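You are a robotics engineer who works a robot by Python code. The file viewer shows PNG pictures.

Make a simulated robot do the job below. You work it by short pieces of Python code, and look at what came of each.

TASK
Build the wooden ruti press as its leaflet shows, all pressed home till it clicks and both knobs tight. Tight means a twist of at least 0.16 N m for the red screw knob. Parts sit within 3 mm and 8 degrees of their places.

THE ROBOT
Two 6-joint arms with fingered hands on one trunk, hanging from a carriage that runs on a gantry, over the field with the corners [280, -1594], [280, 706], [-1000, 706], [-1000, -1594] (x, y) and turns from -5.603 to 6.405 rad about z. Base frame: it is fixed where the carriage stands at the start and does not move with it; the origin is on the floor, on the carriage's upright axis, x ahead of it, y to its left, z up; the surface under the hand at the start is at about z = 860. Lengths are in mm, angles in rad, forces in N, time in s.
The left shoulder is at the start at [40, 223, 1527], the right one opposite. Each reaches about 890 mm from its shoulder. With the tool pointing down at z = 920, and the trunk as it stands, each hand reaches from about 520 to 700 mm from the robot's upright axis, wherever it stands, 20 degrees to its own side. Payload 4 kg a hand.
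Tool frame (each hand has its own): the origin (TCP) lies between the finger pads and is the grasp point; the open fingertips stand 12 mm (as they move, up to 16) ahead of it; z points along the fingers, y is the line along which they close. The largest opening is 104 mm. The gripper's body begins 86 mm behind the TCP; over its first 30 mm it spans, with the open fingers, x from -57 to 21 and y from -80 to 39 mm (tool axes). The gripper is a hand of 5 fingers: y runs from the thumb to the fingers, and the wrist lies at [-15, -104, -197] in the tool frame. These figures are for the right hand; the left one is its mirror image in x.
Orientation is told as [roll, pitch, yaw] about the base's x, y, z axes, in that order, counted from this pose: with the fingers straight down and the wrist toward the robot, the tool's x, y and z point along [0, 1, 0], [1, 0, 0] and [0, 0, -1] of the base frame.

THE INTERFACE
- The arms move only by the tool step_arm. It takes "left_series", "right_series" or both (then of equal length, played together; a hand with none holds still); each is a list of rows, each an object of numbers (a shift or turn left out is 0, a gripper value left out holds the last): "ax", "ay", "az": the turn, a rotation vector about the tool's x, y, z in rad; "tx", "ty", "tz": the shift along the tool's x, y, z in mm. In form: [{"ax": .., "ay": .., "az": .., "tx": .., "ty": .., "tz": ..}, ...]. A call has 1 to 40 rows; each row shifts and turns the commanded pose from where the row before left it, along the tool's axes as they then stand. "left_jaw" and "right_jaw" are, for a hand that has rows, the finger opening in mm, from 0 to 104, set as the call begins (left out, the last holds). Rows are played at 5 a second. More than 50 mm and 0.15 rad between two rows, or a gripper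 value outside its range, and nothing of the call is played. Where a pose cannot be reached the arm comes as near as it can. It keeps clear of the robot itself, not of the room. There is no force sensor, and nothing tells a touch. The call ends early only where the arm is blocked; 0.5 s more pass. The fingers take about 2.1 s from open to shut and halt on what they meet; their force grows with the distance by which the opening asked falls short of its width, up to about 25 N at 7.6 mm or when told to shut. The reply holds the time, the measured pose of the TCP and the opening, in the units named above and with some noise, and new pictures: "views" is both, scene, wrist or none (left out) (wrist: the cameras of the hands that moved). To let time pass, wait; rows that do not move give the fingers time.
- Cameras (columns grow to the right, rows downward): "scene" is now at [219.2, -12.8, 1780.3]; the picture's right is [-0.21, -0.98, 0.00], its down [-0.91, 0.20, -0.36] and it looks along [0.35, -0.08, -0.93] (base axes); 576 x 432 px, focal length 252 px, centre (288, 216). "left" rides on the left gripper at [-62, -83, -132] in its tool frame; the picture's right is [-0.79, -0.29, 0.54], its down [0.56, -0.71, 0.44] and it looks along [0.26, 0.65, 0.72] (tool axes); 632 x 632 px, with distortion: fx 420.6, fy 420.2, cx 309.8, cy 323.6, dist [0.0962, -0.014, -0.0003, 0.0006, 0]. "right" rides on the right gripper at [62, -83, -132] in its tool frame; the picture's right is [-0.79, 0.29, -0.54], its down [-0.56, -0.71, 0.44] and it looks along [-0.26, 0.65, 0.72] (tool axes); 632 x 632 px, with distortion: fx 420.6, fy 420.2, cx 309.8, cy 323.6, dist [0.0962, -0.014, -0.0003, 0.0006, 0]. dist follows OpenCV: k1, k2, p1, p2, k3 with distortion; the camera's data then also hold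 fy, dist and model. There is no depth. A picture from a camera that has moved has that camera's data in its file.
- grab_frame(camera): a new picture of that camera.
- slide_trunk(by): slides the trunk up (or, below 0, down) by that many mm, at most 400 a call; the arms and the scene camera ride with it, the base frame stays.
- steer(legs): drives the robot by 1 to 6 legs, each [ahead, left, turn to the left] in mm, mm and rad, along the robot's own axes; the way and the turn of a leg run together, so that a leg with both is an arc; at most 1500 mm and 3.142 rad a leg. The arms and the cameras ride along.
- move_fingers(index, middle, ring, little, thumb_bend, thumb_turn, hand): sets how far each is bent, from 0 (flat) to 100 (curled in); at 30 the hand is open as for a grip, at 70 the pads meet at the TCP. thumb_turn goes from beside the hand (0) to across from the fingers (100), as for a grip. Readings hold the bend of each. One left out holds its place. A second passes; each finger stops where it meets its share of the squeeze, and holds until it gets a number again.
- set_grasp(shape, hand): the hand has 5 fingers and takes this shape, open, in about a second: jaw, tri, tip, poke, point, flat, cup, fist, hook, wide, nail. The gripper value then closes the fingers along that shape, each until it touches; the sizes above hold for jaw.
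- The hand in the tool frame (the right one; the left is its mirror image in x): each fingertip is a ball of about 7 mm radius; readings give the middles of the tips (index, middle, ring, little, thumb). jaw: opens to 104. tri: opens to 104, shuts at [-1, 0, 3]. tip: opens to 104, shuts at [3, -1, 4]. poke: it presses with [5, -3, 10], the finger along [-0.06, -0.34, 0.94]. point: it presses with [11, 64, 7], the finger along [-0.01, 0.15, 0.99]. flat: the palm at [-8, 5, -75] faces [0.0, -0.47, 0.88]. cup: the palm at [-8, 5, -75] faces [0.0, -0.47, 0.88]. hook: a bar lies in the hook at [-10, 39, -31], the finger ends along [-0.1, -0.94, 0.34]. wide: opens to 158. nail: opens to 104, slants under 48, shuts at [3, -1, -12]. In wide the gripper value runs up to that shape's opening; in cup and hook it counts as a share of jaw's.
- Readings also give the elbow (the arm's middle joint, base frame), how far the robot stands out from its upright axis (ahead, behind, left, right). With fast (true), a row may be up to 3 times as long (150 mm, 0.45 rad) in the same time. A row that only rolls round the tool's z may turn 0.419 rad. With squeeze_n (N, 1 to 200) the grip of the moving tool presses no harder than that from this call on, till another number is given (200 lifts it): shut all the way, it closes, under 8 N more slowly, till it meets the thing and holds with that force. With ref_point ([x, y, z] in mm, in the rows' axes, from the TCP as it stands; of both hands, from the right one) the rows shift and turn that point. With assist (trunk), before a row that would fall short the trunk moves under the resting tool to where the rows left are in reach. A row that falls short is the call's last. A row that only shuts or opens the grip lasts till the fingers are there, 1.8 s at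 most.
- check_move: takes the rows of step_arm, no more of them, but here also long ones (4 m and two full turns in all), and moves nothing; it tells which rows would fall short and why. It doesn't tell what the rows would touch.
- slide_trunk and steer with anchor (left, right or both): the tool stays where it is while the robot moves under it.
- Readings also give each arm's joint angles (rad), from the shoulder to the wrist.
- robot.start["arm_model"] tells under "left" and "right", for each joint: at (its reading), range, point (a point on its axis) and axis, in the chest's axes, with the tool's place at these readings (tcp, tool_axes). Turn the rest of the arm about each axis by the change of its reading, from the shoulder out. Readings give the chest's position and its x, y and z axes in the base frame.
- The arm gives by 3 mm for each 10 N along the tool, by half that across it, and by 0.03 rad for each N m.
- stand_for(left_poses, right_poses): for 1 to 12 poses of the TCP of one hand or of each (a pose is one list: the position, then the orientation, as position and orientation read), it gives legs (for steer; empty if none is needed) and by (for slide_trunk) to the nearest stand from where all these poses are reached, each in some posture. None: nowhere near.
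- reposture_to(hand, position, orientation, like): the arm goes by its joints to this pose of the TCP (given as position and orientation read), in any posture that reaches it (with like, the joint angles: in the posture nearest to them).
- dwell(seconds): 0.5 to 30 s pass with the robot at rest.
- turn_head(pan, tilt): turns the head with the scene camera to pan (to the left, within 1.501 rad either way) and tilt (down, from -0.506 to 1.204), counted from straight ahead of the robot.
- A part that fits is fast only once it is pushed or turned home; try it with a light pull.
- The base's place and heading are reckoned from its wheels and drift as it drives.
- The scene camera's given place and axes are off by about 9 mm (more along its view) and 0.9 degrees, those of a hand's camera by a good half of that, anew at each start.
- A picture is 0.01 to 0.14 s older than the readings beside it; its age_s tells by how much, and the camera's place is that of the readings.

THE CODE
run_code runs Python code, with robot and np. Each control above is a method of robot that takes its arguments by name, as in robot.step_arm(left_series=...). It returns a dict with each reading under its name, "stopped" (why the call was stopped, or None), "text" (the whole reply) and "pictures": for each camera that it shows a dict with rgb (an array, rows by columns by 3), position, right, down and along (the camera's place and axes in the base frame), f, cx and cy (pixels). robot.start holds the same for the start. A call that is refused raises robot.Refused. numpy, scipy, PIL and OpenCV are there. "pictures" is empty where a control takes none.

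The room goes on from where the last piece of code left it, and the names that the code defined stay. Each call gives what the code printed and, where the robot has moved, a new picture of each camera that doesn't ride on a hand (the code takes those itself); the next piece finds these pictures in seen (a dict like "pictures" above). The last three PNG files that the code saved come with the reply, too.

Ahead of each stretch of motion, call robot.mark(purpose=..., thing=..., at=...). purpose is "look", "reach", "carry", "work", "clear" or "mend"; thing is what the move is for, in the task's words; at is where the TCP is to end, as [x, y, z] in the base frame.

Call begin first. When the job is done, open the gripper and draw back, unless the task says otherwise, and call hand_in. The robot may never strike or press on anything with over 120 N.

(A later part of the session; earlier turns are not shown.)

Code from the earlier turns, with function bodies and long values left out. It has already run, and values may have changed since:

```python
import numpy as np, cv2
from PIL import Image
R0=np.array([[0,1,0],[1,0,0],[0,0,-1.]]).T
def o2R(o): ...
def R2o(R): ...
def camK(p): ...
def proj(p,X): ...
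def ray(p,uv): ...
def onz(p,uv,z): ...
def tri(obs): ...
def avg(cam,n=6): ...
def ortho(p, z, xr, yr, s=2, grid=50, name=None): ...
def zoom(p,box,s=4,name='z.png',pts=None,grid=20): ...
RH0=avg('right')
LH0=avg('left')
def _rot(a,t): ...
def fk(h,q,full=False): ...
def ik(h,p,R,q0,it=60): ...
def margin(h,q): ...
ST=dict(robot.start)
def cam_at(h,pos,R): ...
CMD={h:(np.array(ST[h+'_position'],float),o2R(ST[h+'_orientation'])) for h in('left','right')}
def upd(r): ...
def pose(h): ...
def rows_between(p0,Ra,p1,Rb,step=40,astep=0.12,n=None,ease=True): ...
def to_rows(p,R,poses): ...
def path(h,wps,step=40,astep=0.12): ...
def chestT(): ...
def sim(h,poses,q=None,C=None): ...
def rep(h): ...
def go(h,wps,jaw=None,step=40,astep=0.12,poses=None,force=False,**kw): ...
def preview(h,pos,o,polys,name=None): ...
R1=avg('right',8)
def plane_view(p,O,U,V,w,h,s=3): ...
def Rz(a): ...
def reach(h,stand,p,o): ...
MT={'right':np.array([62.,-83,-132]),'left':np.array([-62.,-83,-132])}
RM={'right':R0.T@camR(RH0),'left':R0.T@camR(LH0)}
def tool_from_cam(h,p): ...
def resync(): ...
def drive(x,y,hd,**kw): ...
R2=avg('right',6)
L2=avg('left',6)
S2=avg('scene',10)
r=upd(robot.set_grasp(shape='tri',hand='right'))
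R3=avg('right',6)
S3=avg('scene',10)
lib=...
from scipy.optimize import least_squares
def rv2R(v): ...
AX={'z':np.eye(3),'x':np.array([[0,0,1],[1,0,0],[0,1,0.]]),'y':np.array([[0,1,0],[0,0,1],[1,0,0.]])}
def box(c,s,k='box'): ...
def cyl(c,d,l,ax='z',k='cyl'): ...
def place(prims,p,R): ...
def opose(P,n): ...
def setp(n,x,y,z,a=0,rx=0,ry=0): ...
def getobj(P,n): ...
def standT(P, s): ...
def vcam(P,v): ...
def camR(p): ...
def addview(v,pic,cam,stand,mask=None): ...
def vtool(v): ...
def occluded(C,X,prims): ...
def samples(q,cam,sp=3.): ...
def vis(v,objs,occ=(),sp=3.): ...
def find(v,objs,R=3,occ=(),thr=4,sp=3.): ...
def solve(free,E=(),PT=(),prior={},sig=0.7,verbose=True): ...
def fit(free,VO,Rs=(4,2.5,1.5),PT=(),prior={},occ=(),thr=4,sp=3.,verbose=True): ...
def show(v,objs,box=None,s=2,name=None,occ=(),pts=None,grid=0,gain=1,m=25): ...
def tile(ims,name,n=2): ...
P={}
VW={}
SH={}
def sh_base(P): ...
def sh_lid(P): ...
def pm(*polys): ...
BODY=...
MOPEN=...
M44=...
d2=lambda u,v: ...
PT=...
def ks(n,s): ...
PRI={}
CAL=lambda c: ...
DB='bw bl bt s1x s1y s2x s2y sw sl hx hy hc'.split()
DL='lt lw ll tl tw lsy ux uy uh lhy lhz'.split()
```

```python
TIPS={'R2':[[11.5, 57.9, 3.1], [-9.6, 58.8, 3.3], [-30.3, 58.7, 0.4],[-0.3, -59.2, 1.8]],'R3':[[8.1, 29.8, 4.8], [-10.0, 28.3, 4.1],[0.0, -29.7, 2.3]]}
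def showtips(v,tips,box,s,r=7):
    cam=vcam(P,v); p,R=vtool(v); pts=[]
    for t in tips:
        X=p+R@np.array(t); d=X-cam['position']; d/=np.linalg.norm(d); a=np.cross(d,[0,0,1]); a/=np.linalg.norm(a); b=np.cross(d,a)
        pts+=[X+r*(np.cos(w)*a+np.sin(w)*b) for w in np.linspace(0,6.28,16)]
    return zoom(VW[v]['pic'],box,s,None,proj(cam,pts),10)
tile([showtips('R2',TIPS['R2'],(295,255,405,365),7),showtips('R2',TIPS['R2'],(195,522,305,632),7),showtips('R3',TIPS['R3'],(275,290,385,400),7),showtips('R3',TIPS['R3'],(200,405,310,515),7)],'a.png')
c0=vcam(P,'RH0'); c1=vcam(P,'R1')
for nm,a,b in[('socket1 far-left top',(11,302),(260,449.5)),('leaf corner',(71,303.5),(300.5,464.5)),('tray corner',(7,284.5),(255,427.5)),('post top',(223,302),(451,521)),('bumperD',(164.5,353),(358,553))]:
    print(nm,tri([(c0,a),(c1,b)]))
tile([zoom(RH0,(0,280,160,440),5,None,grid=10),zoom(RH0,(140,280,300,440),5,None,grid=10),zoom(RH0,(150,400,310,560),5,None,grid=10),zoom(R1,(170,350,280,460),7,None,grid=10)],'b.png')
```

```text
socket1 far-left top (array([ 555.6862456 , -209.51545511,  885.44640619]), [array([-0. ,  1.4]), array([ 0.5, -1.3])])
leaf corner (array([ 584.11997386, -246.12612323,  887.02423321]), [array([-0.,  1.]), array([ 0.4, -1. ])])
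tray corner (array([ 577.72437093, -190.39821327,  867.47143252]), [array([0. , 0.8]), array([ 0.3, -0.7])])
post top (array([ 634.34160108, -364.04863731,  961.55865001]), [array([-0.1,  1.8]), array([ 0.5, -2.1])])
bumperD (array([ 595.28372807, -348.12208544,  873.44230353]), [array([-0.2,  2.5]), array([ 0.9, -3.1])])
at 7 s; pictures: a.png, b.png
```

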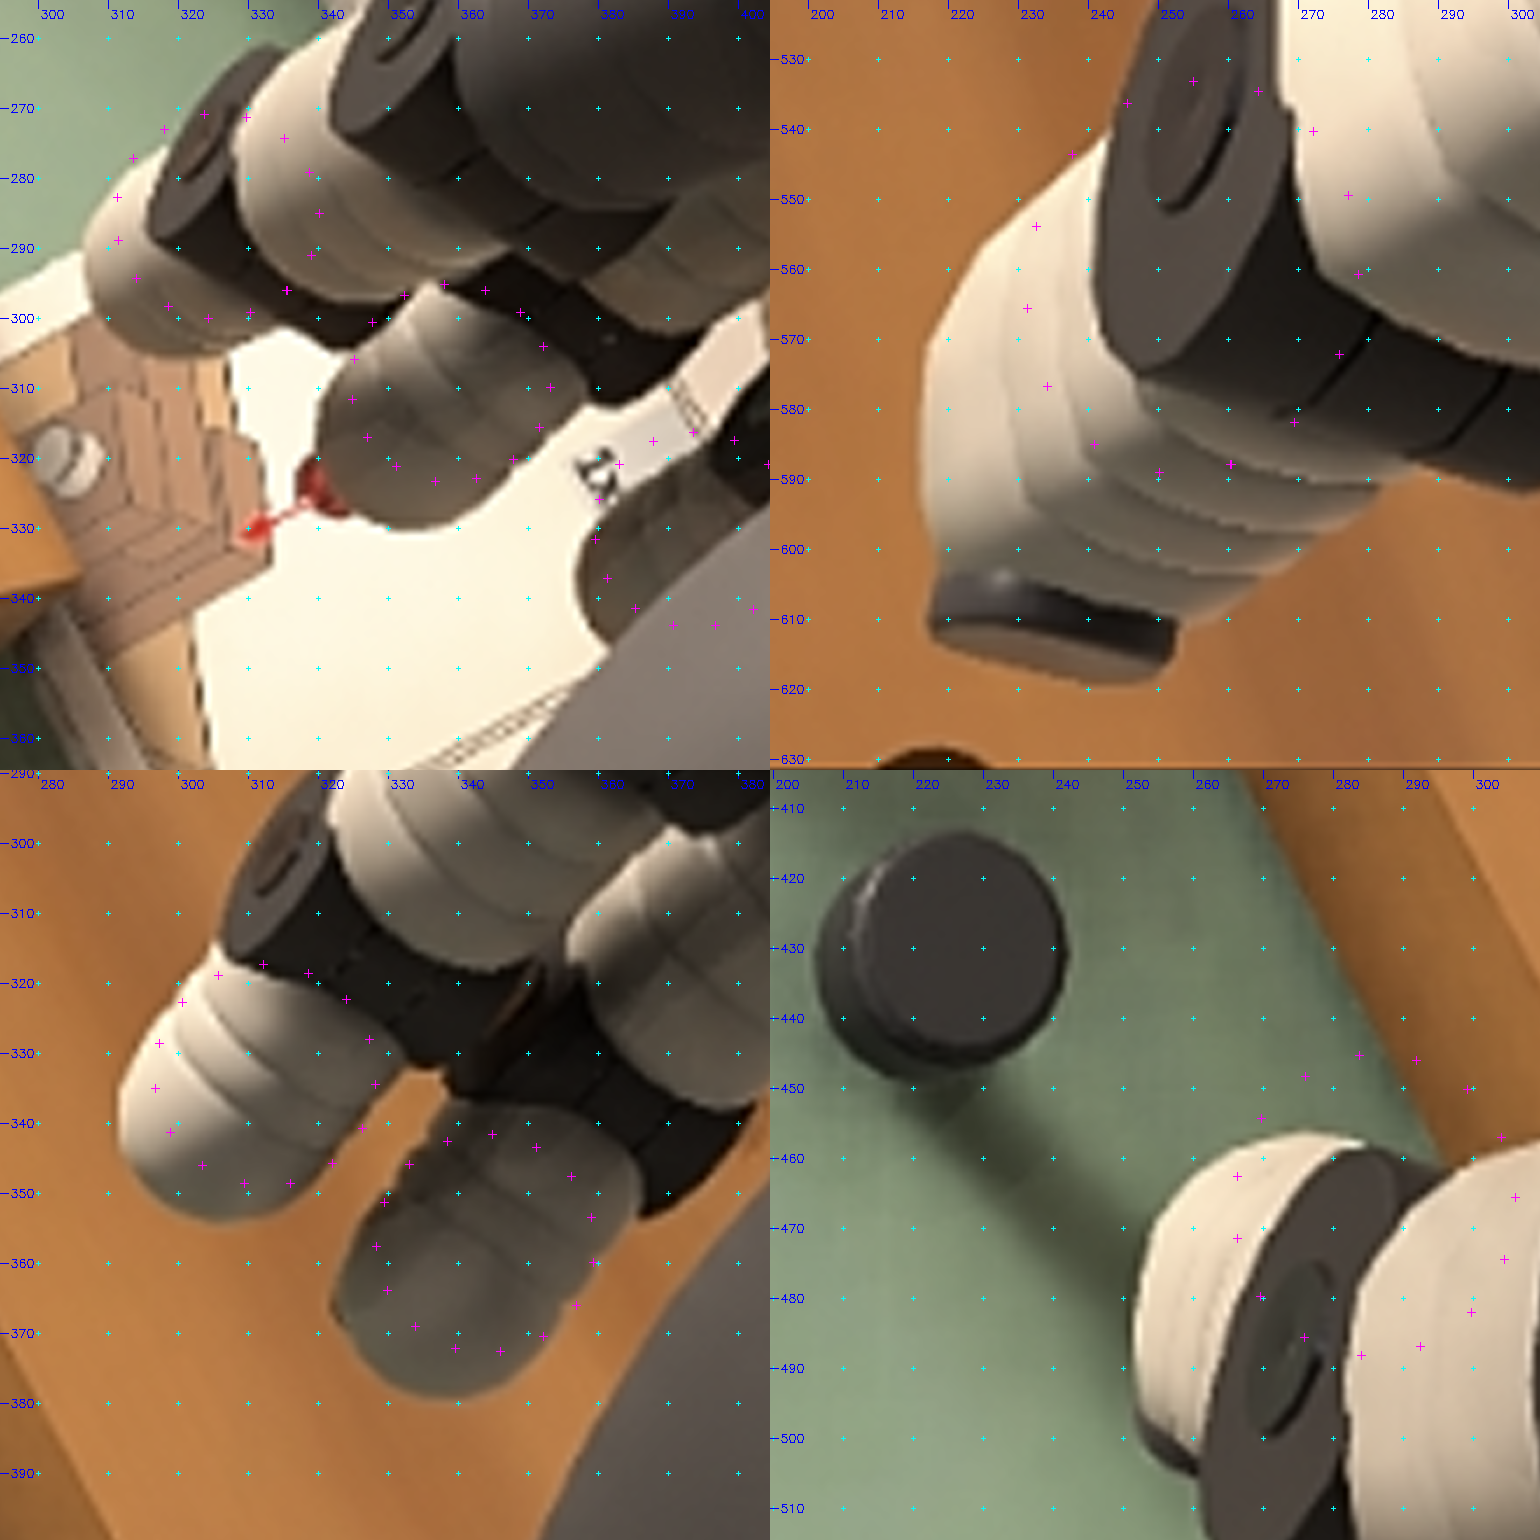

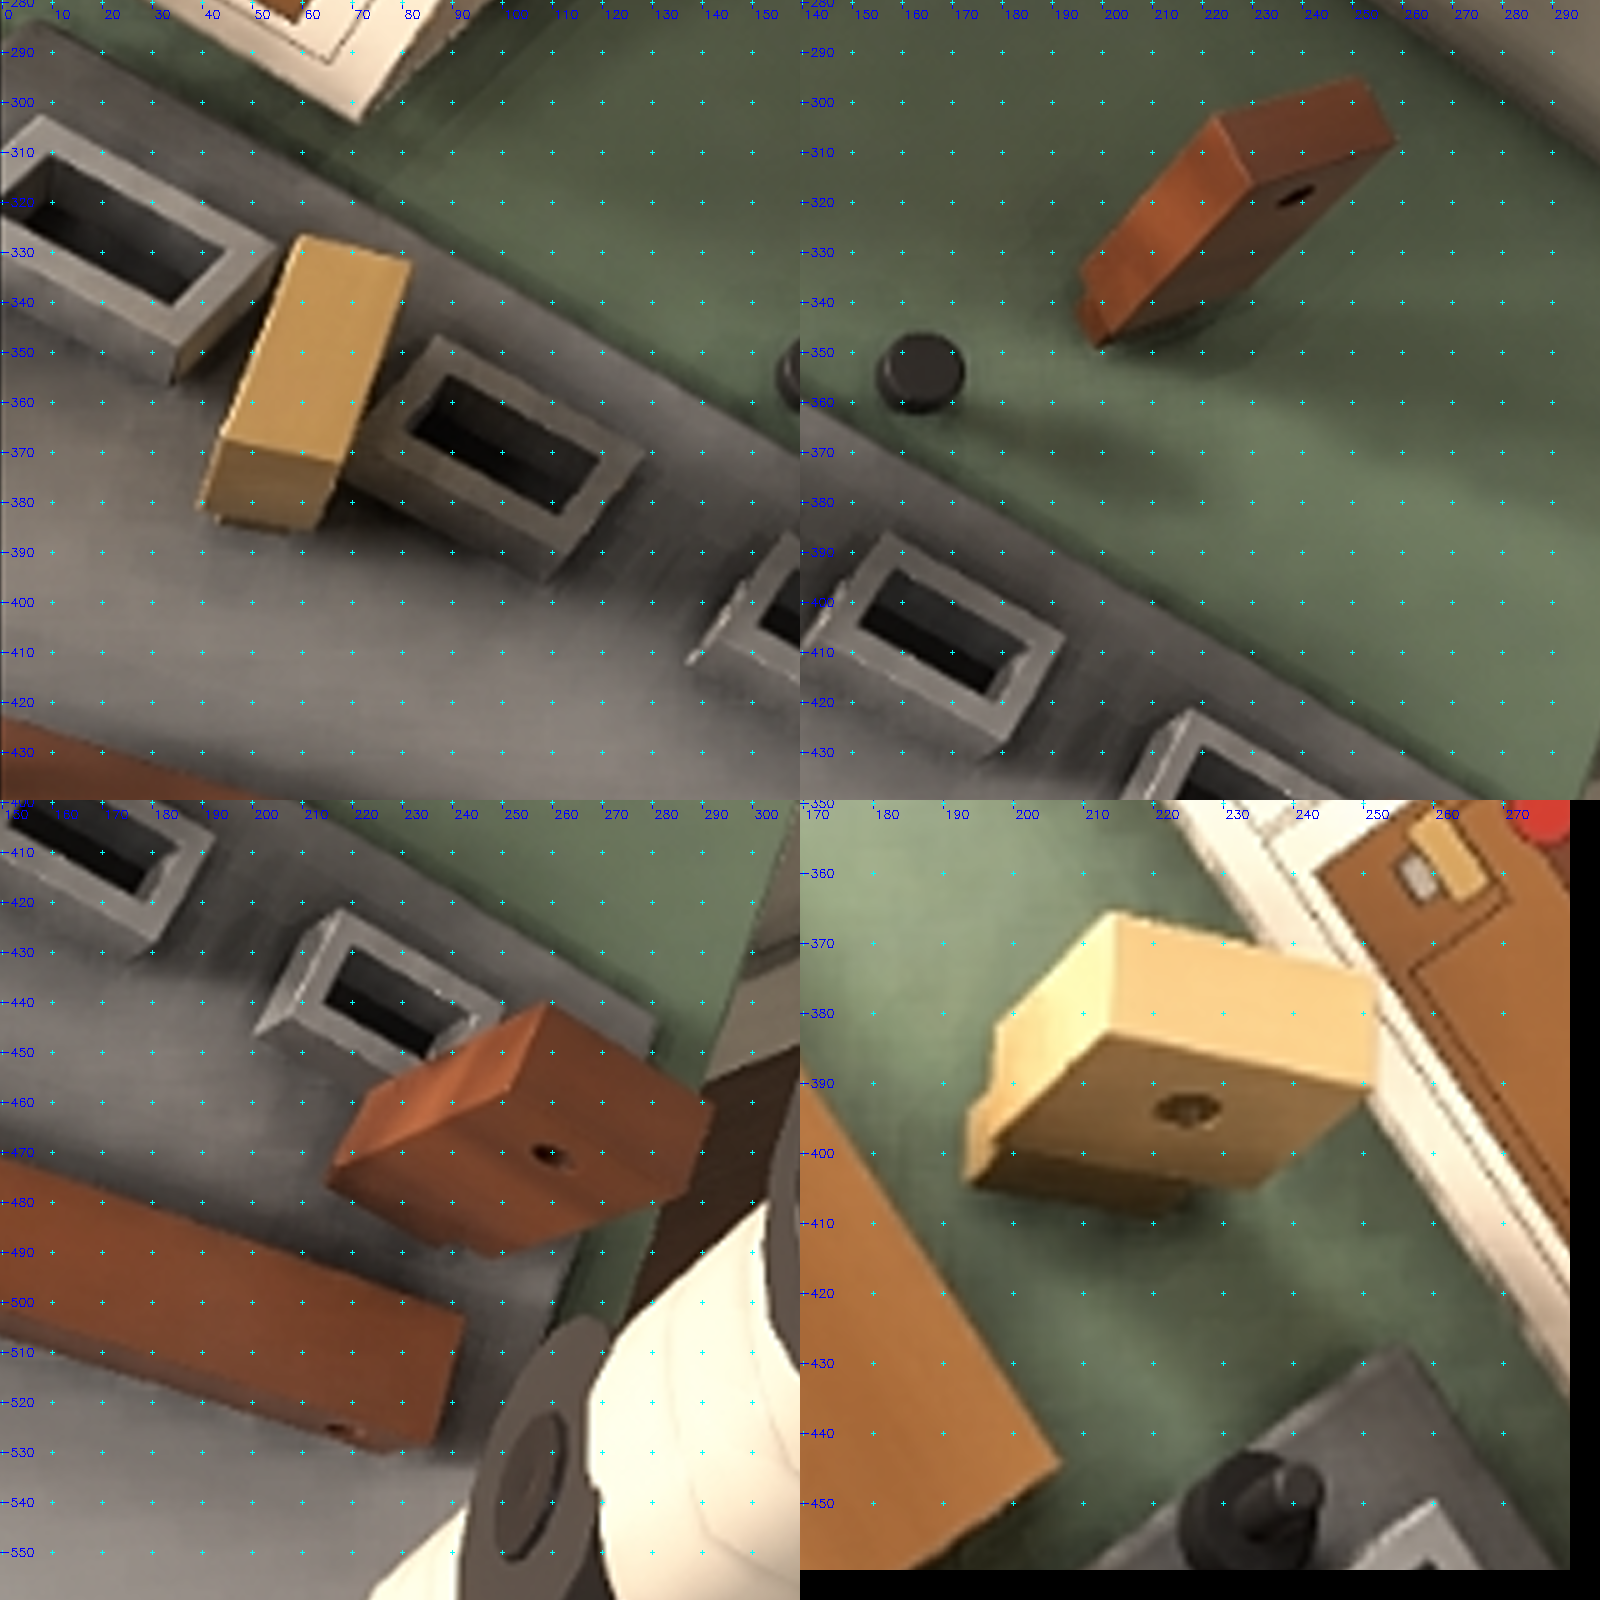

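```python
# origins: shoulder plane (underside of body / head); x = thickness, y = width
def sh_cheek(P): return [box((0,0,P['ch']/2),(P['ct'],P['cw'],P['ch'])),box((0,0,-P['tn']/2),(12,30,P['tn'])),cyl((0,0,P['chz']),8.6,P['ct'],'x','hole')]
def sh_post(P): return [box((0,0,P['ph']/2),(P['pt'],P['pw'],P['ph'])),box((0,0,-P['tn']/2),(12,30,P['tn'])),cyl((0,0,P['phz']),8.6,P['pt'],'x','hole')]
def sh_sock(P): return [box((0,0,-P['kh']/2),(P['kw'],P['kl'],P['kh'])),box((0,0,-1),(P['kw2'],P['kl2'],2),'slot')]
def sh_trayR(P): return [box((0,0,-3),(P['trw'],P['trl'],6),'slot')]
def sh_lever(P): # origin at pivot hole
    return [box((0,P['vl']/2-P['ve'],0),(P['vw'],P['vl'],P['vh'])),cyl((0,0,0),8.6,P['vw'],'x','hole'),cyl((0,P['vs'],P['vh']/2+6),8,12,k='side')]
def sh_bump(P): return [cyl((0,0,P['mh']/2),P['md'],P['mh']),cyl((0,0,-P['ml']/2),8,P['ml'])]
SH.update(cheek=sh_cheek,post=sh_post,sock=sh_sock,trayR=sh_trayR,lever=sh_lever,bump=sh_bump)
P.update(ch=40,ct=16,cw=40,tn=16,chz=20,ph=85,pt=18,pw=40,phz=68,kh=18,kw=26,kl=44,kw2=14,kl2=32,trw=330,trl=330,vl=245,ve=14,vw=24,vh=22,vs=215,mh=8,md=18,ml=12)
setp('cheek1',555,-140,876,-0.7); setp('cheek2',530,-270,882,0.3); setp('post1',650,-375,876,-0.4); setp('post2',515,-480,882,0)
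for i in range(4): setp('sock%d'%(i+1),543,-230-75*i,885)
setp('trayR',413,-355,866); setp('lever',480,-485,877,0.12)
PT2=[('RH0','cheek2',0,u,m) for u,m in[((1,1,1),(59.5,326.5)),((-1,1,1),(82,332)),((-1,-1,1),(67.5,372)),((1,-1,1),(43.5,367)),((1,-1,-1),(39,381)),((-1,-1,-1),(62.5,386))]]
P['cheek2.a']=-np.pi/2+0.3; P['cheek1.a']=-np.pi/2-0.7; P['post1.a']=-np.pi/2-0.4
# with a=-pi/2: local +y -> world +x, local +x -> world -y
PT2=[('RH0','cheek2',0,u,m) for u,m in[((-1,1,1),(59.5,326.5)),((1,1,1),(82,332)),((1,-1,1),(67.5,372)),((-1,-1,1),(43.5,367)),((-1,-1,-1),(39,381)),((1,-1,-1),(62.5,386))]]
PT2+=[('R1','cheek1',0,u,m) for u,m in[((-1,-1,1),(214.5,365.5)),((-1,1,1),(252,375)),((1,1,1),(251.5,391)),((1,-1,1),(214,382.5)),((-1,-1,-1),(197.5,381.5)),((1,-1,-1),(197,398)),((1,1,-1),(234.5,405))]]
PT2+=[('R1','cheek1',1,(1,-1,-1),(193,404.5)),('R1','cheek1',1,(1,1,-1),(221,409.5)),('R1','cheek1',2,(0,0,1),(225,394))]
PT2+=[('RH0','post1',0,u,m) for u,m in[((-1,-1,1),(223,302.5)),((-1,1,1),(251.5,294.5)),((1,1,1),(258.5,308)),((1,-1,1),(230,316)),((-1,-1,-1),(195.5,333))]]+[('RH0','post1',2,(0,0,1),(239,319)),('RH0','post1',1,(1,-1,-1),(199,349.5)),('R1','post1',0,(-1,-1,1),(451,521)),('R1','post1',0,(-1,1,1),(475.5,519)),('R1','post1',0,(1,1,1),(481.5,538))]
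PT2+=[('RH0','post2',0,u,m) for u,m in[((1,1,1),(258,440)),((1,-1,1),(292,460)),((-1,1,1),(251,458.5)),((1,1,-1),(223,456)),((-1,1,-1),(214,475)),((-1,-1,-1),(249,491))]]+[('RH0','post2',2,(0,0,-1),(259,470))]
PT2+=[('RH0','sock1',0,(1,1,1),(8,302)),('RH0','sock1',0,(1,-1,1),(55,328.5)),('RH0','sock1',0,(-1,-1,1),(35,348.5)),('RH0','sock1',0,(-1,-1,-1),(33,356)),('R1','sock1',0,(1,1,1),(260,449.5)),('R1','sock1',0,(-1,1,1),(242,465)),('R1','sock1',0,(1,-1,1),(286,489)),('R1','sock1',0,(-1,1,-1),(231.5,471)),
('RH0','sock2',0,(1,1,1),(87,346.5)),('RH0','sock2',0,(1,-1,1),(128,370)),('RH0','sock2',0,(-1,-1,1),(111,390.5)),('RH0','sock3',0,(1,1,1),(157,385.5)),('RH0','sock3',0,(1,-1,1),(192,406.5)),('RH0','sock3',0,(-1,-1,1),(180,428)),('RH0','sock4',0,(1,1,1),(217,421)),('RH0','sock4',0,(-1,1,1),(207,442)),
('RH0','trayR',0,(1,1,1),(7,284.5)),('R1','trayR',0,(1,1,1),(255,427.5)),('RH0','trayR',0,(1,-1,1),(281,443)),
('RH0','lever',0,(1,-1,1),(242,503)),('RH0','lever',1,(0,0,-1),(217,525)),('R1','lever',0,(1,1,1),d2(411,1119)),('R1','lever',0,(-1,1,1),d2(352,1191)),('R1','lever',0,(-1,1,-1),d2(338,1186)),('R3','lever',0,(1,1,1),d2(1145,1160)),('R3','lever',0,(-1,1,1),d2(1081,1158)),('R3','lever',2,(0,0,-1),d2(1173,1232))]
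P['lever.a']=0.12
PT2=[p for p in PT2 if not(p[1]=='lever' and p[0]!='RH0')]
PRI2=dict(PRI)
for n,z in dict(cheek1=877,cheek2=883,post1=877,post2=883,sock2=885,sock3=885,sock4=885,lever=878).items(): PRI2[n+'.z']=(z,1.5)
fr=sum([ks(n,'x y z a') for n in('cheek1','cheek2','post1','post2')],[])+sum([ks('sock%d'%i,'x y z') for i in(1,2,3,4)],[])+ks('trayR','x y z')+ks('lever','x y')+'ch ct cw tn chz ph pt pw phz kh kw kl'.split()
solve(fr,PT=PT2,prior=PRI2)
OB=['cheek1','cheek2','post1','post2','sock1','sock2','sock3','sock4','trayR','lever']
tile([show('RH0',OB,(0,270,320,590),2.8),show('R1',OB,(160,330,480,632),2.8),show('R3',OB,(480,430,632,632),4)],'a.png')
```

```text
edges {} pts [0.2 0.3 0.4 0.2 0.2 0.9 0.3 0.5 0.5 0.7 0.6 0.4 0.5 0.3 0.3 0.  0.9 1.5
 1.2 1.4 1.6 0.8 0.8 3.3 1.7 1.2 0.6 0.5 1.  2.2 2.1 1.6 1.4 1.6 0.9 1.2
 1.3 1.2 1.  1.7 1.  0.6 0.9 0.7 0.6 0.1 0.5 0.4 0.4 0.5 1.2 1.3 0.4 0.4]
cheek1.x=554.62(1.18)  cheek1.y=-141.43(0.38)  cheek1.z=876.83(1.46)  cheek1.a=-2.2622(0.0176)  cheek2.x=528.01(0.75)  cheek2.y=-273.21(0.41)  cheek2.z=883.18(1.48)  cheek2.a=-1.2363(0.0155)  post1.x=647.96(0.91)  post1.y=-382.63(0.45)  post1.z=878.64(1.18)  post1.a=-2.1910(0.0169)  post2.x=515.88(0.71)  post2.y=-476.82(0.71)  post2.z=883.47(1.47)  post2.a=0.0206(0.0194)  sock1.x=539.40(0.82)  sock1.y=-230.81(0.33)  sock1.z=890.21(1.55)  sock2.x=541.87(0.85)  sock2.y=-304.24(0.55)  sock2.z=885.18(1.49)  sock3.x=542.34(0.88)  sock3.y=-380.06(0.63)  sock3.z=885.08(1.49)  sock4.x=542.64(0.98)  sock4.y=-454.48(0.89)  sock4.z=884.97(1.50)  trayR.x=413.41(1.12)  trayR.y=-355.26(0.59)  trayR.z=867.27(1.89)  lever.x=479.50(0.64)  lever.y=-481.58(0.76)  ch=35.56(0.99)  ct=17.66(0.49)  cw=39.60(0.61)  tn=19.32(1.36)  chz=19.07(1.77)  ph=80.26(0.98)  pt=17.08(0.51)  pw=39.48(0.70)  phz=63.52(1.61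)  kh=18.50(1.69)  kw=25.65(0.55)  kl=42.52(0.50)
at 7 s; pictures: a.png
```

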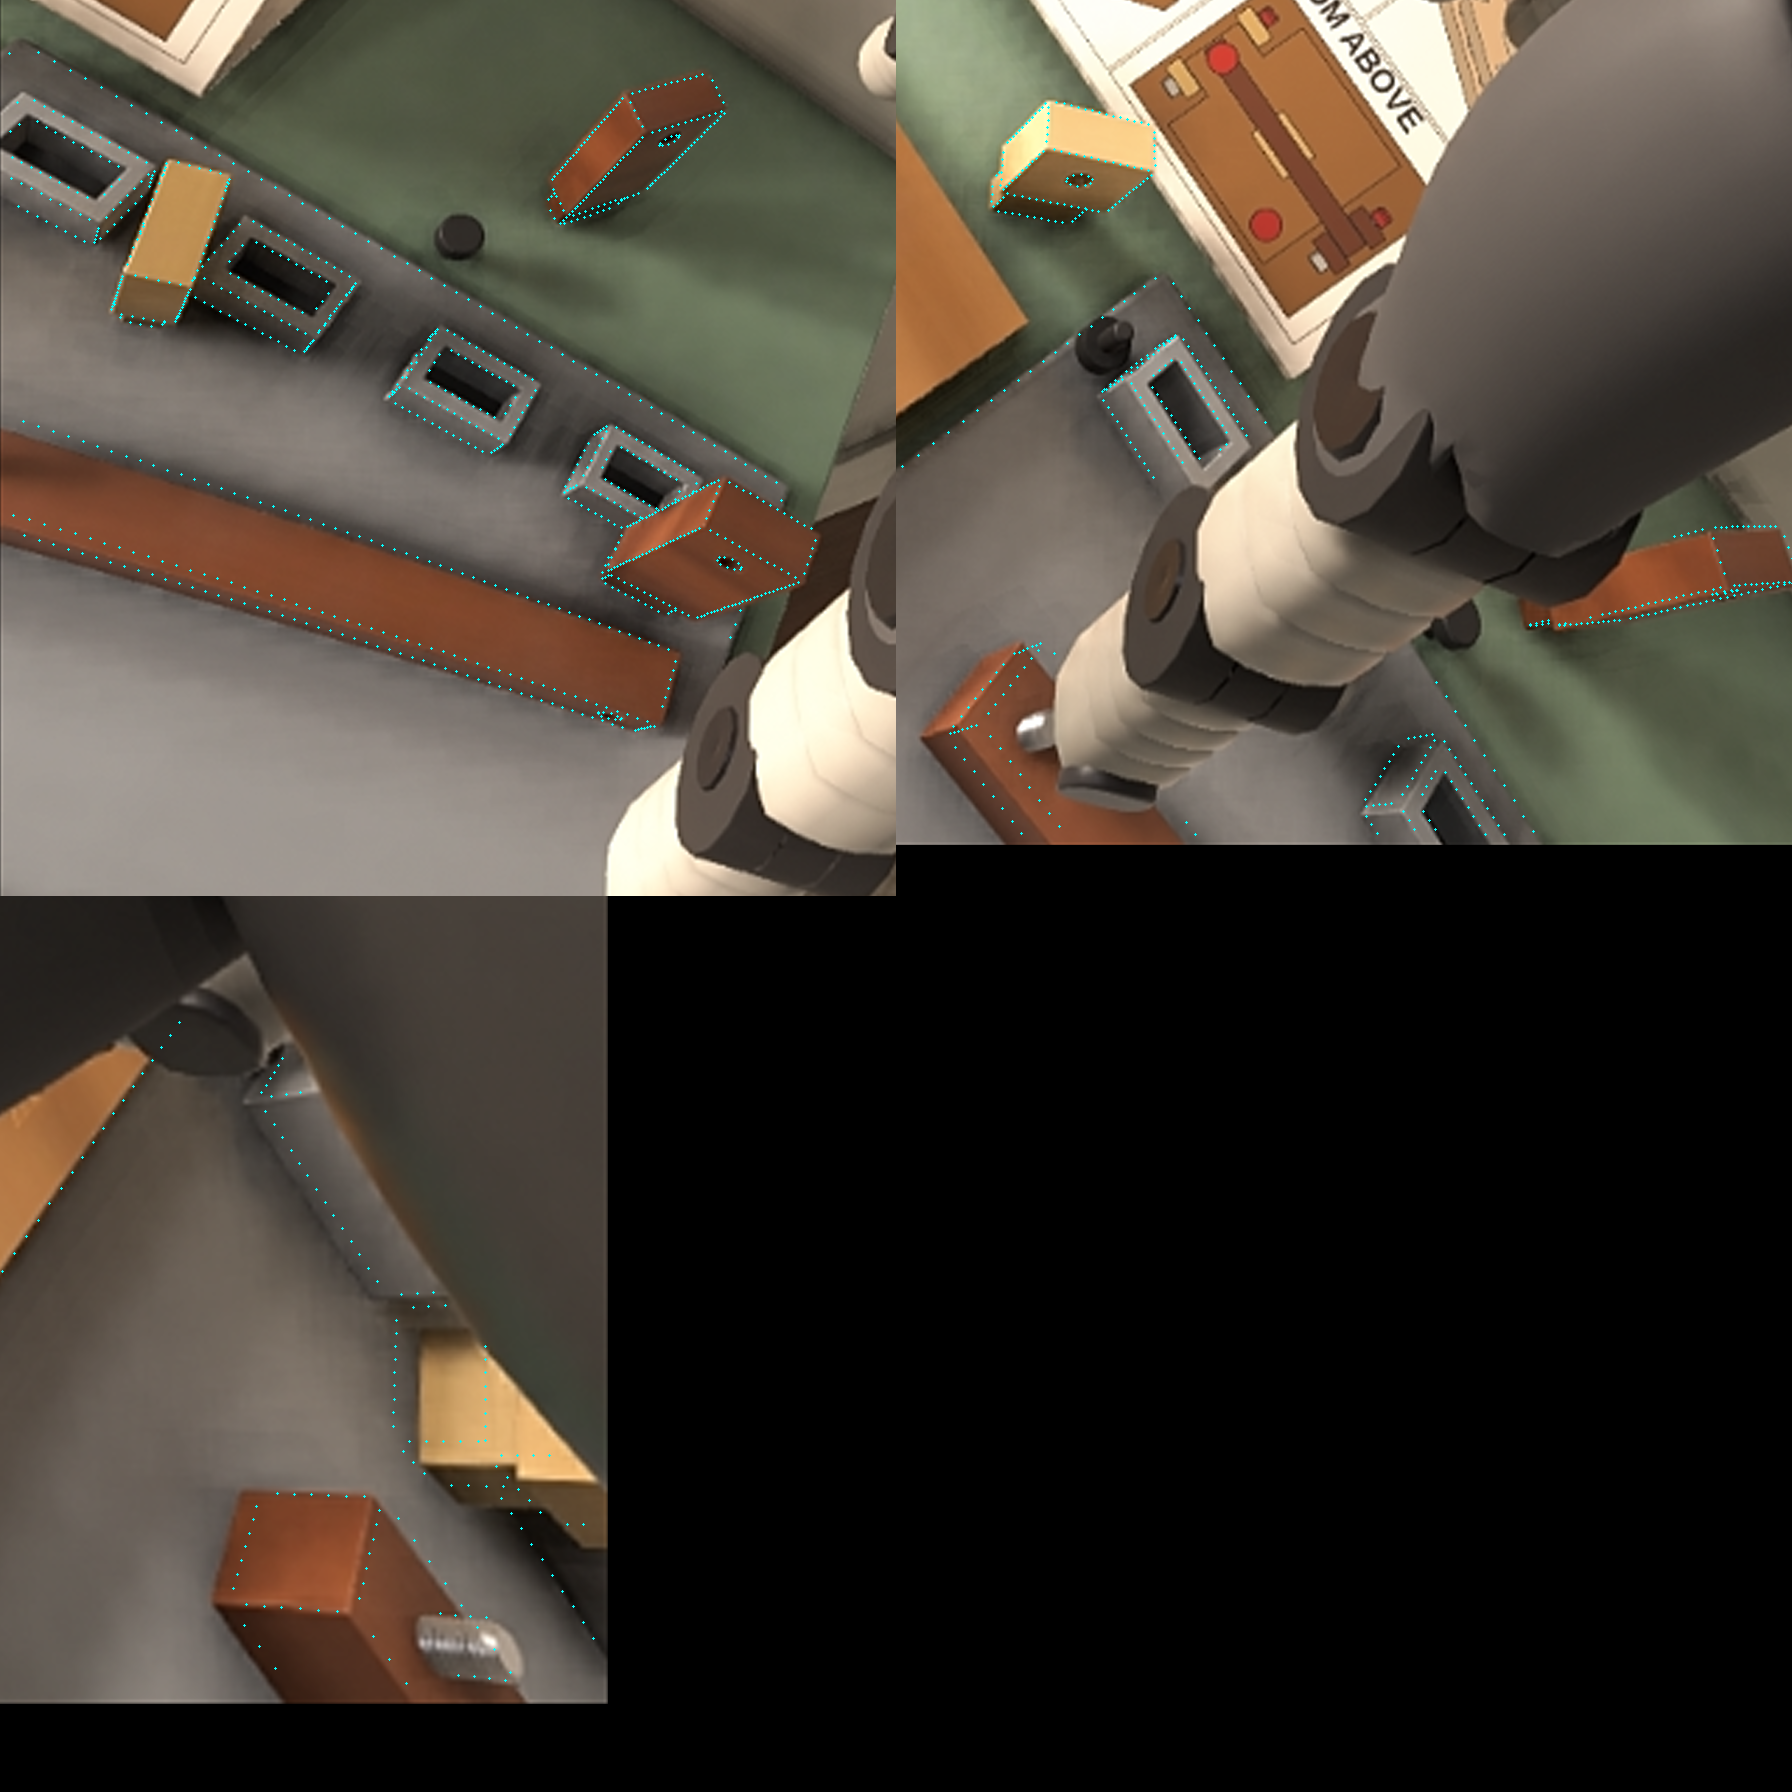

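```python
lib=lib.replace("+[np.ravel(rp)/1.0]+","+[np.ravel(rp)/1.0]+[np.ravel(g(Q)) for g in EXTRA]+"); exec(lib); EXTRA=[]
def tipres(h,obs,sig):
    base=cam_at(h,np.zeros(3),np.eye(3))
    def g(Q):
        R=RM[h]@rv2R([Q.get(h+'.r%d'%i,0) for i in range(3)]); c=dict(base); c['_R']=R; c['position']=MT[h]+RM[h]@np.array([Q.get(h+'.t%d'%i,0) for i in range(3)])
        return (proj(c,[o[0] for o in obs])-np.array([o[1] for o in obs]))/sig
    return g
TOBS=[(TIPS['R2'][0],(321,291)),(TIPS['R2'][1],(354.3,315.7)),(TIPS['R3'][0],(307.4,338)),(TIPS['R3'][1],(337,364))]
PT3=[('R3','lever',0,(1,1,1),(574,580.2)),('R3','lever',0,(-1,1,1),(567.5,609)),('R3','lever',0,(1,1,-1),(540,579)),('R3','lever',0,(-1,1,-1),(533.3,606.8)),('R1','lever',0,(1,1,1),(205.3,559.3)),('R1','lever',0,(-1,1,1),(175.8,595)),('R3','lever',2,(0,0,-1),(586,615.5)),('R3','cheek2',1,(-1,-1,-1),(585,571)),('R3','cheek2',1,(-1,1,-1),(585,539.5))]
VW['R3']['mask']=pm(BODY,[(290,345),(312,292),(352,246),(436,198),(440,300),(350,382),(325,378),(320,355),(300,355)],[(250,480),(268,455),(320,455),(330,538),(262,518)],[(510,465),(545,445),(548,470),(530,476)])
ALLO=['base','lid']+OB
fr=ks('base','x y z a')+ks('lid','x y z a')+DB+DL+CAL('right')+ks('st0','x y a')+sum([ks(n,'x y z a') for n in('cheek1','cheek2','post1','post2','lever')],[])+sum([ks('sock%d'%i,'x y z') for i in(1,2,3,4)],[])+ks('trayR','x y z')+'ch ct cw tn chz ph pt pw phz kh kw kl vl vw vh vs'.split()
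PRI2=dict(PRI); 
for n,z in dict(cheek1=879,cheek2=885,post1=879,post2=885,sock2=887,sock3=887,sock4=887).items(): PRI2[n+'.z']=(z,3)
import time; t=time.time()
solve(fr,PT=PT+PT2+PT3,prior=PRI2,verbose=False)
fit(fr+['hd','kw2','kl2'],{v:ALLO for v in('RH0','R1','R2','R3')},Rs=(2.5,1.5),PT=PT+PT2+PT3,prior=PRI2,sp=4); print(time.time()-t)
g=tipres('right',TOBS,1); print(g(P))
```

```text
edges {'RH0': (670, 0.14), 'R2': (514, 0.14), 'R1': (597, 0.16), 'R3': (591, 0.15)} pts [1.5 1.  0.8 0.6 0.8 0.3 1.  0.7 0.4 0.6 0.4 2.  1.7 0.9 0.6 0.8 0.7 2.1
 0.9 0.9 1.1 2.8 1.5 1.3 0.2 0.5 2.7 0.4 0.3 0.4 0.6 1.7 1.3 0.4 3.5 0.2
 0.1 1.1 1.  0.7 0.8 0.8 1.1 0.5 0.1 0.8 0.3 0.7 0.4 0.5 0.7 0.5 0.8 0.3
 0.8 0.8 0.2 0.2 0.3 0.7 0.3 0.5 0.9 0.5 0.6 0.6 2.1 0.8 1.4 0.3 0.7 1.
 1.8 2.2 1.2 2.1 0.4 0.4 0.5 0.9 0.3 1.1 0.3 0.8 0.5 0.6 1.9 0.7 0.6 0.5
 0.6 0.5 1.8 1.3 1.7 0.6 1.1 1.1 1.  0.4 0.8 1.9 6.6 1.3 0.7 2.4]
base.x=419.64(0.44)  base.y=-36.66(0.71)  base.z=885.58(1.26)  base.a=0.0011(0.0007)  lid.x=504.41(0.42)  lid.y=211.03(0.82)  lid.z=901.21(1.27)  lid.a=-0.0027(0.0009)  bw=190.15(0.18)  bl=284.16(0.23)  bt=24.74(0.17)  s1x=45.10(0.09)  s1y=114.98(0.15)  s2x=21.96(0.09)  s2y=-114.90(0.20)  sw=12.36(0.11)  sl=30.52(0.19)  hx=70.12(0.12)  hy=69.94(0.17)  hc=-0.05(0.16)  lt=23.41(0.14)  lw=170.12(0.21)  ll=170.07(0.20)  tl=42.95(0.32)  tw=70.09(0.37)  lsy=0.04(0.42)  ux=-60.45(0.86)  uy=-55.63(0.73)  uh=11.01(1.08)  lhy=115.88(0.62)  lhz=-11.02(0.61)  right.t0=0.99(0.90)  right.t1=5.29(0.71)  right.t2=1.73(0.79)  right.r0=-0.0078(0.0006)  right.r1=0.0042(0.0006)  right.r2=-0.0041(0.0004)  st0.x=0.95(0.15)  st0.y=0.36(0.20)  st0.a=-0.0014(0.0005)  cheek1.x=557.39(1.64)  cheek1.y=-142.79(0.78)  cheek1.z=876.95(2.27)  cheek1.a=-2.2581(0.0101)  cheek2.x=528.50(0.74)  cheek2.y=-276.54(0.59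)  cheek2.z=886.50(1.28)  cheek2.a=-1.2264(0.0069)  post1.x=650.37(1.10)  post1.y=-384.08(0.61)  post1.z=878.88(1.39)  post1.a=-2.1840(0.0054)  post2.x=516.74(1.18)  post2.y=-478.36(1.06)  post2.z=887.20(2.32)  post2.a=0.0024(0.0097)  lever.x=481.46(0.72)  lever.y=-483.82(0.68)  lever.z=878.35(1.28)  lever.a=0.1393(0.0011)  sock1.x=543.45(0.76)  sock1.y=-232.59(0.66)  sock1.z=887.24(1.33)  sock2.x=543.06(0.77)  sock2.y=-307.65(0.60)  sock2.z=888.15(1.38)  sock3.x=543.71(0.88)  sock3.y=-382.23(0.58)  sock3.z=886.84(1.35)  sock4.x=543.70(1.37)  sock4.y=-456.92(0.95)  sock4.z=887.04(2.62)  trayR.x=417.18(0.66)  trayR.y=-356.04(0.69)  trayR.z=865.90(1.27)  ch=35.70(0.51)  ct=17.91(0.19)  cw=39.53(0.34)  tn=19.62(0.39)  chz=19.89(0.72)  ph=79.43(0.73)  pt=17.50(0.18)  pw=39.68(0.38)  phz=63.22(0.83)  kh=19.61(0.38)  kw=25.75(0.19)  kl=43.31(0.23)  vl=251.49(0.55)  vw=23.79(0.13)  vh=23.36(0.33)  vs=221.44(0.59)  hd=8.51(0.17)  kw2=14.04(0.23)  kl2=31.61(0.44)
45.47710371017456
[[ 0.59996397 -7.74897664]
 [ 1.18672489 -8.1514011 ]
 [ 0.4929851  -6.50215494]
 [ 2.85787528 -8.04935435]]
at 7 s; pictures: none, as the robot has not moved
```

```python
EXTRA=[tipres('right',TOBS,1.5)]
for v in VW:
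    for i in range(3): PRI[v+'.t%d'%i]=(0,0.7)
for i in range(3): PRI['RH0.t%d'%i]=(0,2)
PRI2.update(PRI)
fr2=fr+ks('RH0','t0 t1 t2')
fit(fr2,{v:ALLO for v in('RH0','R1','R2','R3')},Rs=(1.5,),PT=PT+PT2+PT3,prior=PRI2,sp=4,verbose=False)
pp=lambda keys:print('  '.join('%s=%.4g'%(k,P[k]) if abs(P[k])<1 else '%s=%.2f'%(k,P[k]) for k in keys))
pp(CAL('right')+ks('RH0','t0 t1 t2')+ks('base','x y z a')+ks('trayR','x y z')+ks('st0','x y a')+['bw','bt']); print(EXTRA[0](P)*1.5)
zb=P['base.z']-24.7; zt=P['trayR.z']
X=onz(vcam(P,'R3'),(226.5,430),zb+20)[0]; setp('bump1',X[0],X[1],zb+12)
X=onz(vcam(P,'R1'),(241,447.5),zt+20)[0]; setp('bump3',X[0],X[1],zt+8,rx=np.pi)
X=onz(vcam(P,'RH0'),(164.5,353.5),zb+20)[0]; setp('bump4',X[0],X[1],zb+12)
EXTRA=[lambda Q:[(Q['bump1.z']-Q['ml']-zb)/0.2,(Q['bump3.z']-Q['mh']-zt)/0.2,(Q['bump4.z']-Q['ml']-zb)/0.2]]
fit(ks('bump1','x y z')+ks('bump3','x y z')+ks('bump4','x y z')+['md','mh','ml'],{'R3':['bump1'],'R1':['bump3','bump4'],'RH0':['bump4']},Rs=(3,2,1.2),sp=2,thr=3)
EXTRA=[]
tile([show('R3',['bump1'],'auto',600,gain=1.6,m=10),show('R1',['bump3'],'auto',600,gain=1.6,m=10),show('RH0',['bump4'],'auto',600,gain=1.6,m=10),show('R1',['bump4'],'auto',600,gain=1.6,m=10)],'a.png')
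```

```text
right.t0=1.35  right.t1=2.09  right.t2=1.31  right.r0=-0.007368  right.r1=0.004498  right.r2=-0.004887  RH0.t0=-0.1885  RH0.t1=0.5109  RH0.t2=-0.9473  base.x=420.28  base.y=-34.12  base.z=887.85  base.a=0.001937  trayR.x=418.36  trayR.y=-353.42  trayR.z=868.04  st0.x=0.6815  st0.y=0.79  st0.a=-0.00139  bw=190.04  bt=24.66
[[-0.32482059 -0.73187536]
 [ 0.19034525 -1.37600537]
 [-0.50118743  0.96246271]
 [ 1.79141034 -0.73063156]]
edges {'R1': (67, 0.17), 'RH0': (39, 0.13), 'R3': (88, 0.17)} pts 
bump1.x=285.55(0.23)  bump1.y=-45.13(0.08)  bump1.z=873.43(0.52)  bump3.x=543.30(0.28)  bump3.y=-196.59(0.14)  bump3.z=874.91(0.41)  bump4.x=598.44(0.33)  bump4.y=-346.88(0.23)  bump4.z=873.44(0.52)  md=17.27(0.13)  mh=6.87(0.35)  ml=10.29(0.48)
Traceback (most recent call last):
  File "code18", line 18, in <module>
    tile([show('R3',['bump1'],'auto',600,gain=1.6,m=10),show('R1',['bump3'],'auto',600,gain=1.6,m=10),show('RH0',['bump4'],'auto',600,gain=1.6,m=10),show('R1',['bump4'],'auto',600,gain=1.6,m=10)],'a.png')
                                                                                                                                                     ~~~~^^^^^^^^^^^^^^^^^^^^^^^^^^^^^^^^^^^^^^^^^
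ValueError: need at least one array to concatenate
at 7 s; pictures: none, as the robot has not moved
```

```python
CUR='st1'; NV=[3]
def handmask(h,tips,r=11):
    # body + capsules from knuckles to the tips
    m=np.zeros((632,632),np.uint8); cv2.fillPoly(m,[np.array(BODY,np.int32)],1)
    c=cam_at('right',np.zeros(3),np.eye(3)); T=np.array(tips,float)
    if h=='left': T=T*[-1,1,1]
    roots=[(455,235),(470,275),(490,300),(520,330),(375,490)]
    for i,t in enumerate(T):
        uv=proj(c,t[:3]*1.0+np.array([0,0,1.]))[0]; d=np.linalg.norm(t-MT['right']); rr=int(420*(r+(2 if i==4 else 0))/d)
        if abs(uv[0])>5000: continue
        u=tuple(int(a) for a in uv+[-3,1]); 
        if i<2:
            mid=t+np.array([3,18,-35.]) if t[1]<45 else t+np.array([0,3,-35.])
            w=tuple(int(a) for a in proj(c,mid)[0]); cv2.line(m,u,w,1,2*rr+4); cv2.line(m,w,roots[i],1,2*rr+14)
        elif i==4:
            mid=t+np.array([0,-10,-22.]); w=tuple(int(a) for a in proj(c,mid)[0]); cv2.line(m,u,w,1,2*rr+6); cv2.line(m,w,roots[i],1,2*rr+30)
        else: cv2.line(m,u,roots[i],1,2*rr)
    m=cv2.dilate(m,np.ones((5,5),np.uint8))
    return m if h=='right' else np.ascontiguousarray(np.roll(m[:,::-1],-12,1))
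def snap(h='right',n=4,name=None):
    NV[0]+=1; v=h[0].upper()+str(NV[0]); pic=avg(h,n)
    if h=='scene': addview(v,pic,h,CUR); return v
    addview(v,pic,h,CUR,handmask(h,ST[h+'_fingertips'])); VW[v]['tips']=np.array(ST[h+'_fingertips']); VW[v]['cmd']=CMD[h]; VW[v]['read']=pose(h)
    for i in range(3): PRI[v+'.t%d'%i]=(0,0.5)
    p,R=vtool(v); print(v,'tool',p.round(2),R2o(R).round(4),'cam-cmd',(tool_from_cam(h,pic)[0]-CMD[h][0]).round(2),'tips',VW[v]['tips'][[0,1,4]].tolist())
    if name: Image.fromarray(pic['rgb']).resize((1264,1264),Image.LANCZOS).save(name)
    return v
go('right',[((284.5,-45,917),(0,0,1.3))],jaw=38,step=15)
v=snap()
im=show(v,['base','lid','bump1'],s=2); mm=cv2.resize(VW[v]['mask'],(1264,1264),interpolation=0); cs,_=cv2.findContours(mm,cv2.RETR_LIST,cv2.CHAIN_APPROX_NONE); cv2.drawContours(im,cs,-1,(255,0,255),1); Image.fromarray(im).save('a.png')
```

```text
right pos [285.  -45.4 913.8] ori [-3.0e-03 -1.0e-03  1.3e+00] d [ 0.5 -0.4 -3.2] da [ 0.    -0.003 -0.   ] w 38.8 t 8.9 chest [-39.2, 150.2, 1458.4]
R4 tool [285.45 -44.3  916.14] [-7.0000e-04 -1.1000e-03  1.2987e+00] cam-cmd [ 0.95  0.7  -0.86] tips [[7.6, 26.9, 3.9], [-10.4, 25.5, 3.9], [0.2, -27.0, 2.5]]
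at 9 s; pictures: scene, a.png
```

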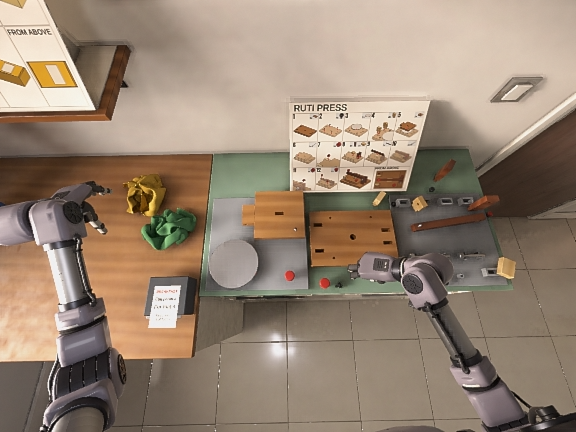

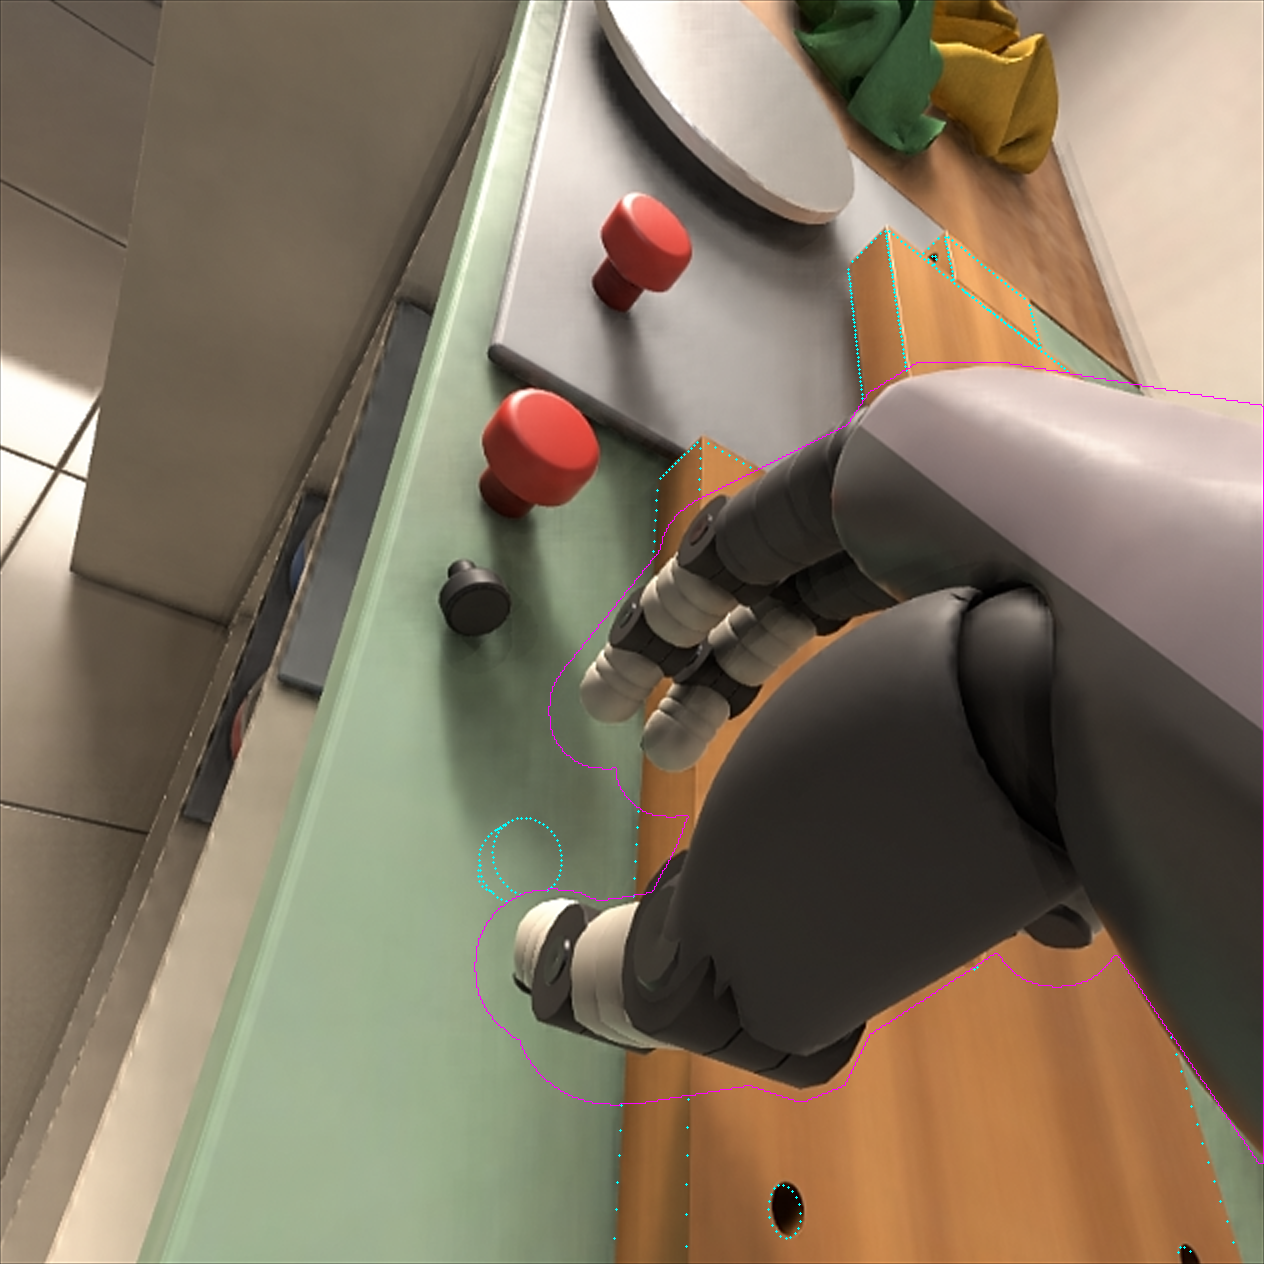

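```python
a=[robot.grab_frame(camera='right')['pictures']['right'] for i in range(3)]
s=avg('scene',8)
tile([zoom(VW['R4']['pic'],(200,260,290,350),7,None,grid=10)]+[zoom(p,(200,260,290,350),7,None,grid=10) for p in a[:2]]+[zoom(s,(300,240,390,330),7,None,grid=10),zoom(S3,(300,240,390,330),7,None,grid=10),zoom(S2,(300,240,390,330),7,None,grid=10)],'a.png',3)
print([p['position'] for p in a],[p['age_s'] for p in a])
```

```text
[array([ 203.3, -107.7, 1048. ]), array([ 203.3, -107.7, 1048. ]), array([ 203.3, -107.7, 1048. ])] [0.04, 0.04, 0.04]
at 9 s; pictures: a.png
```

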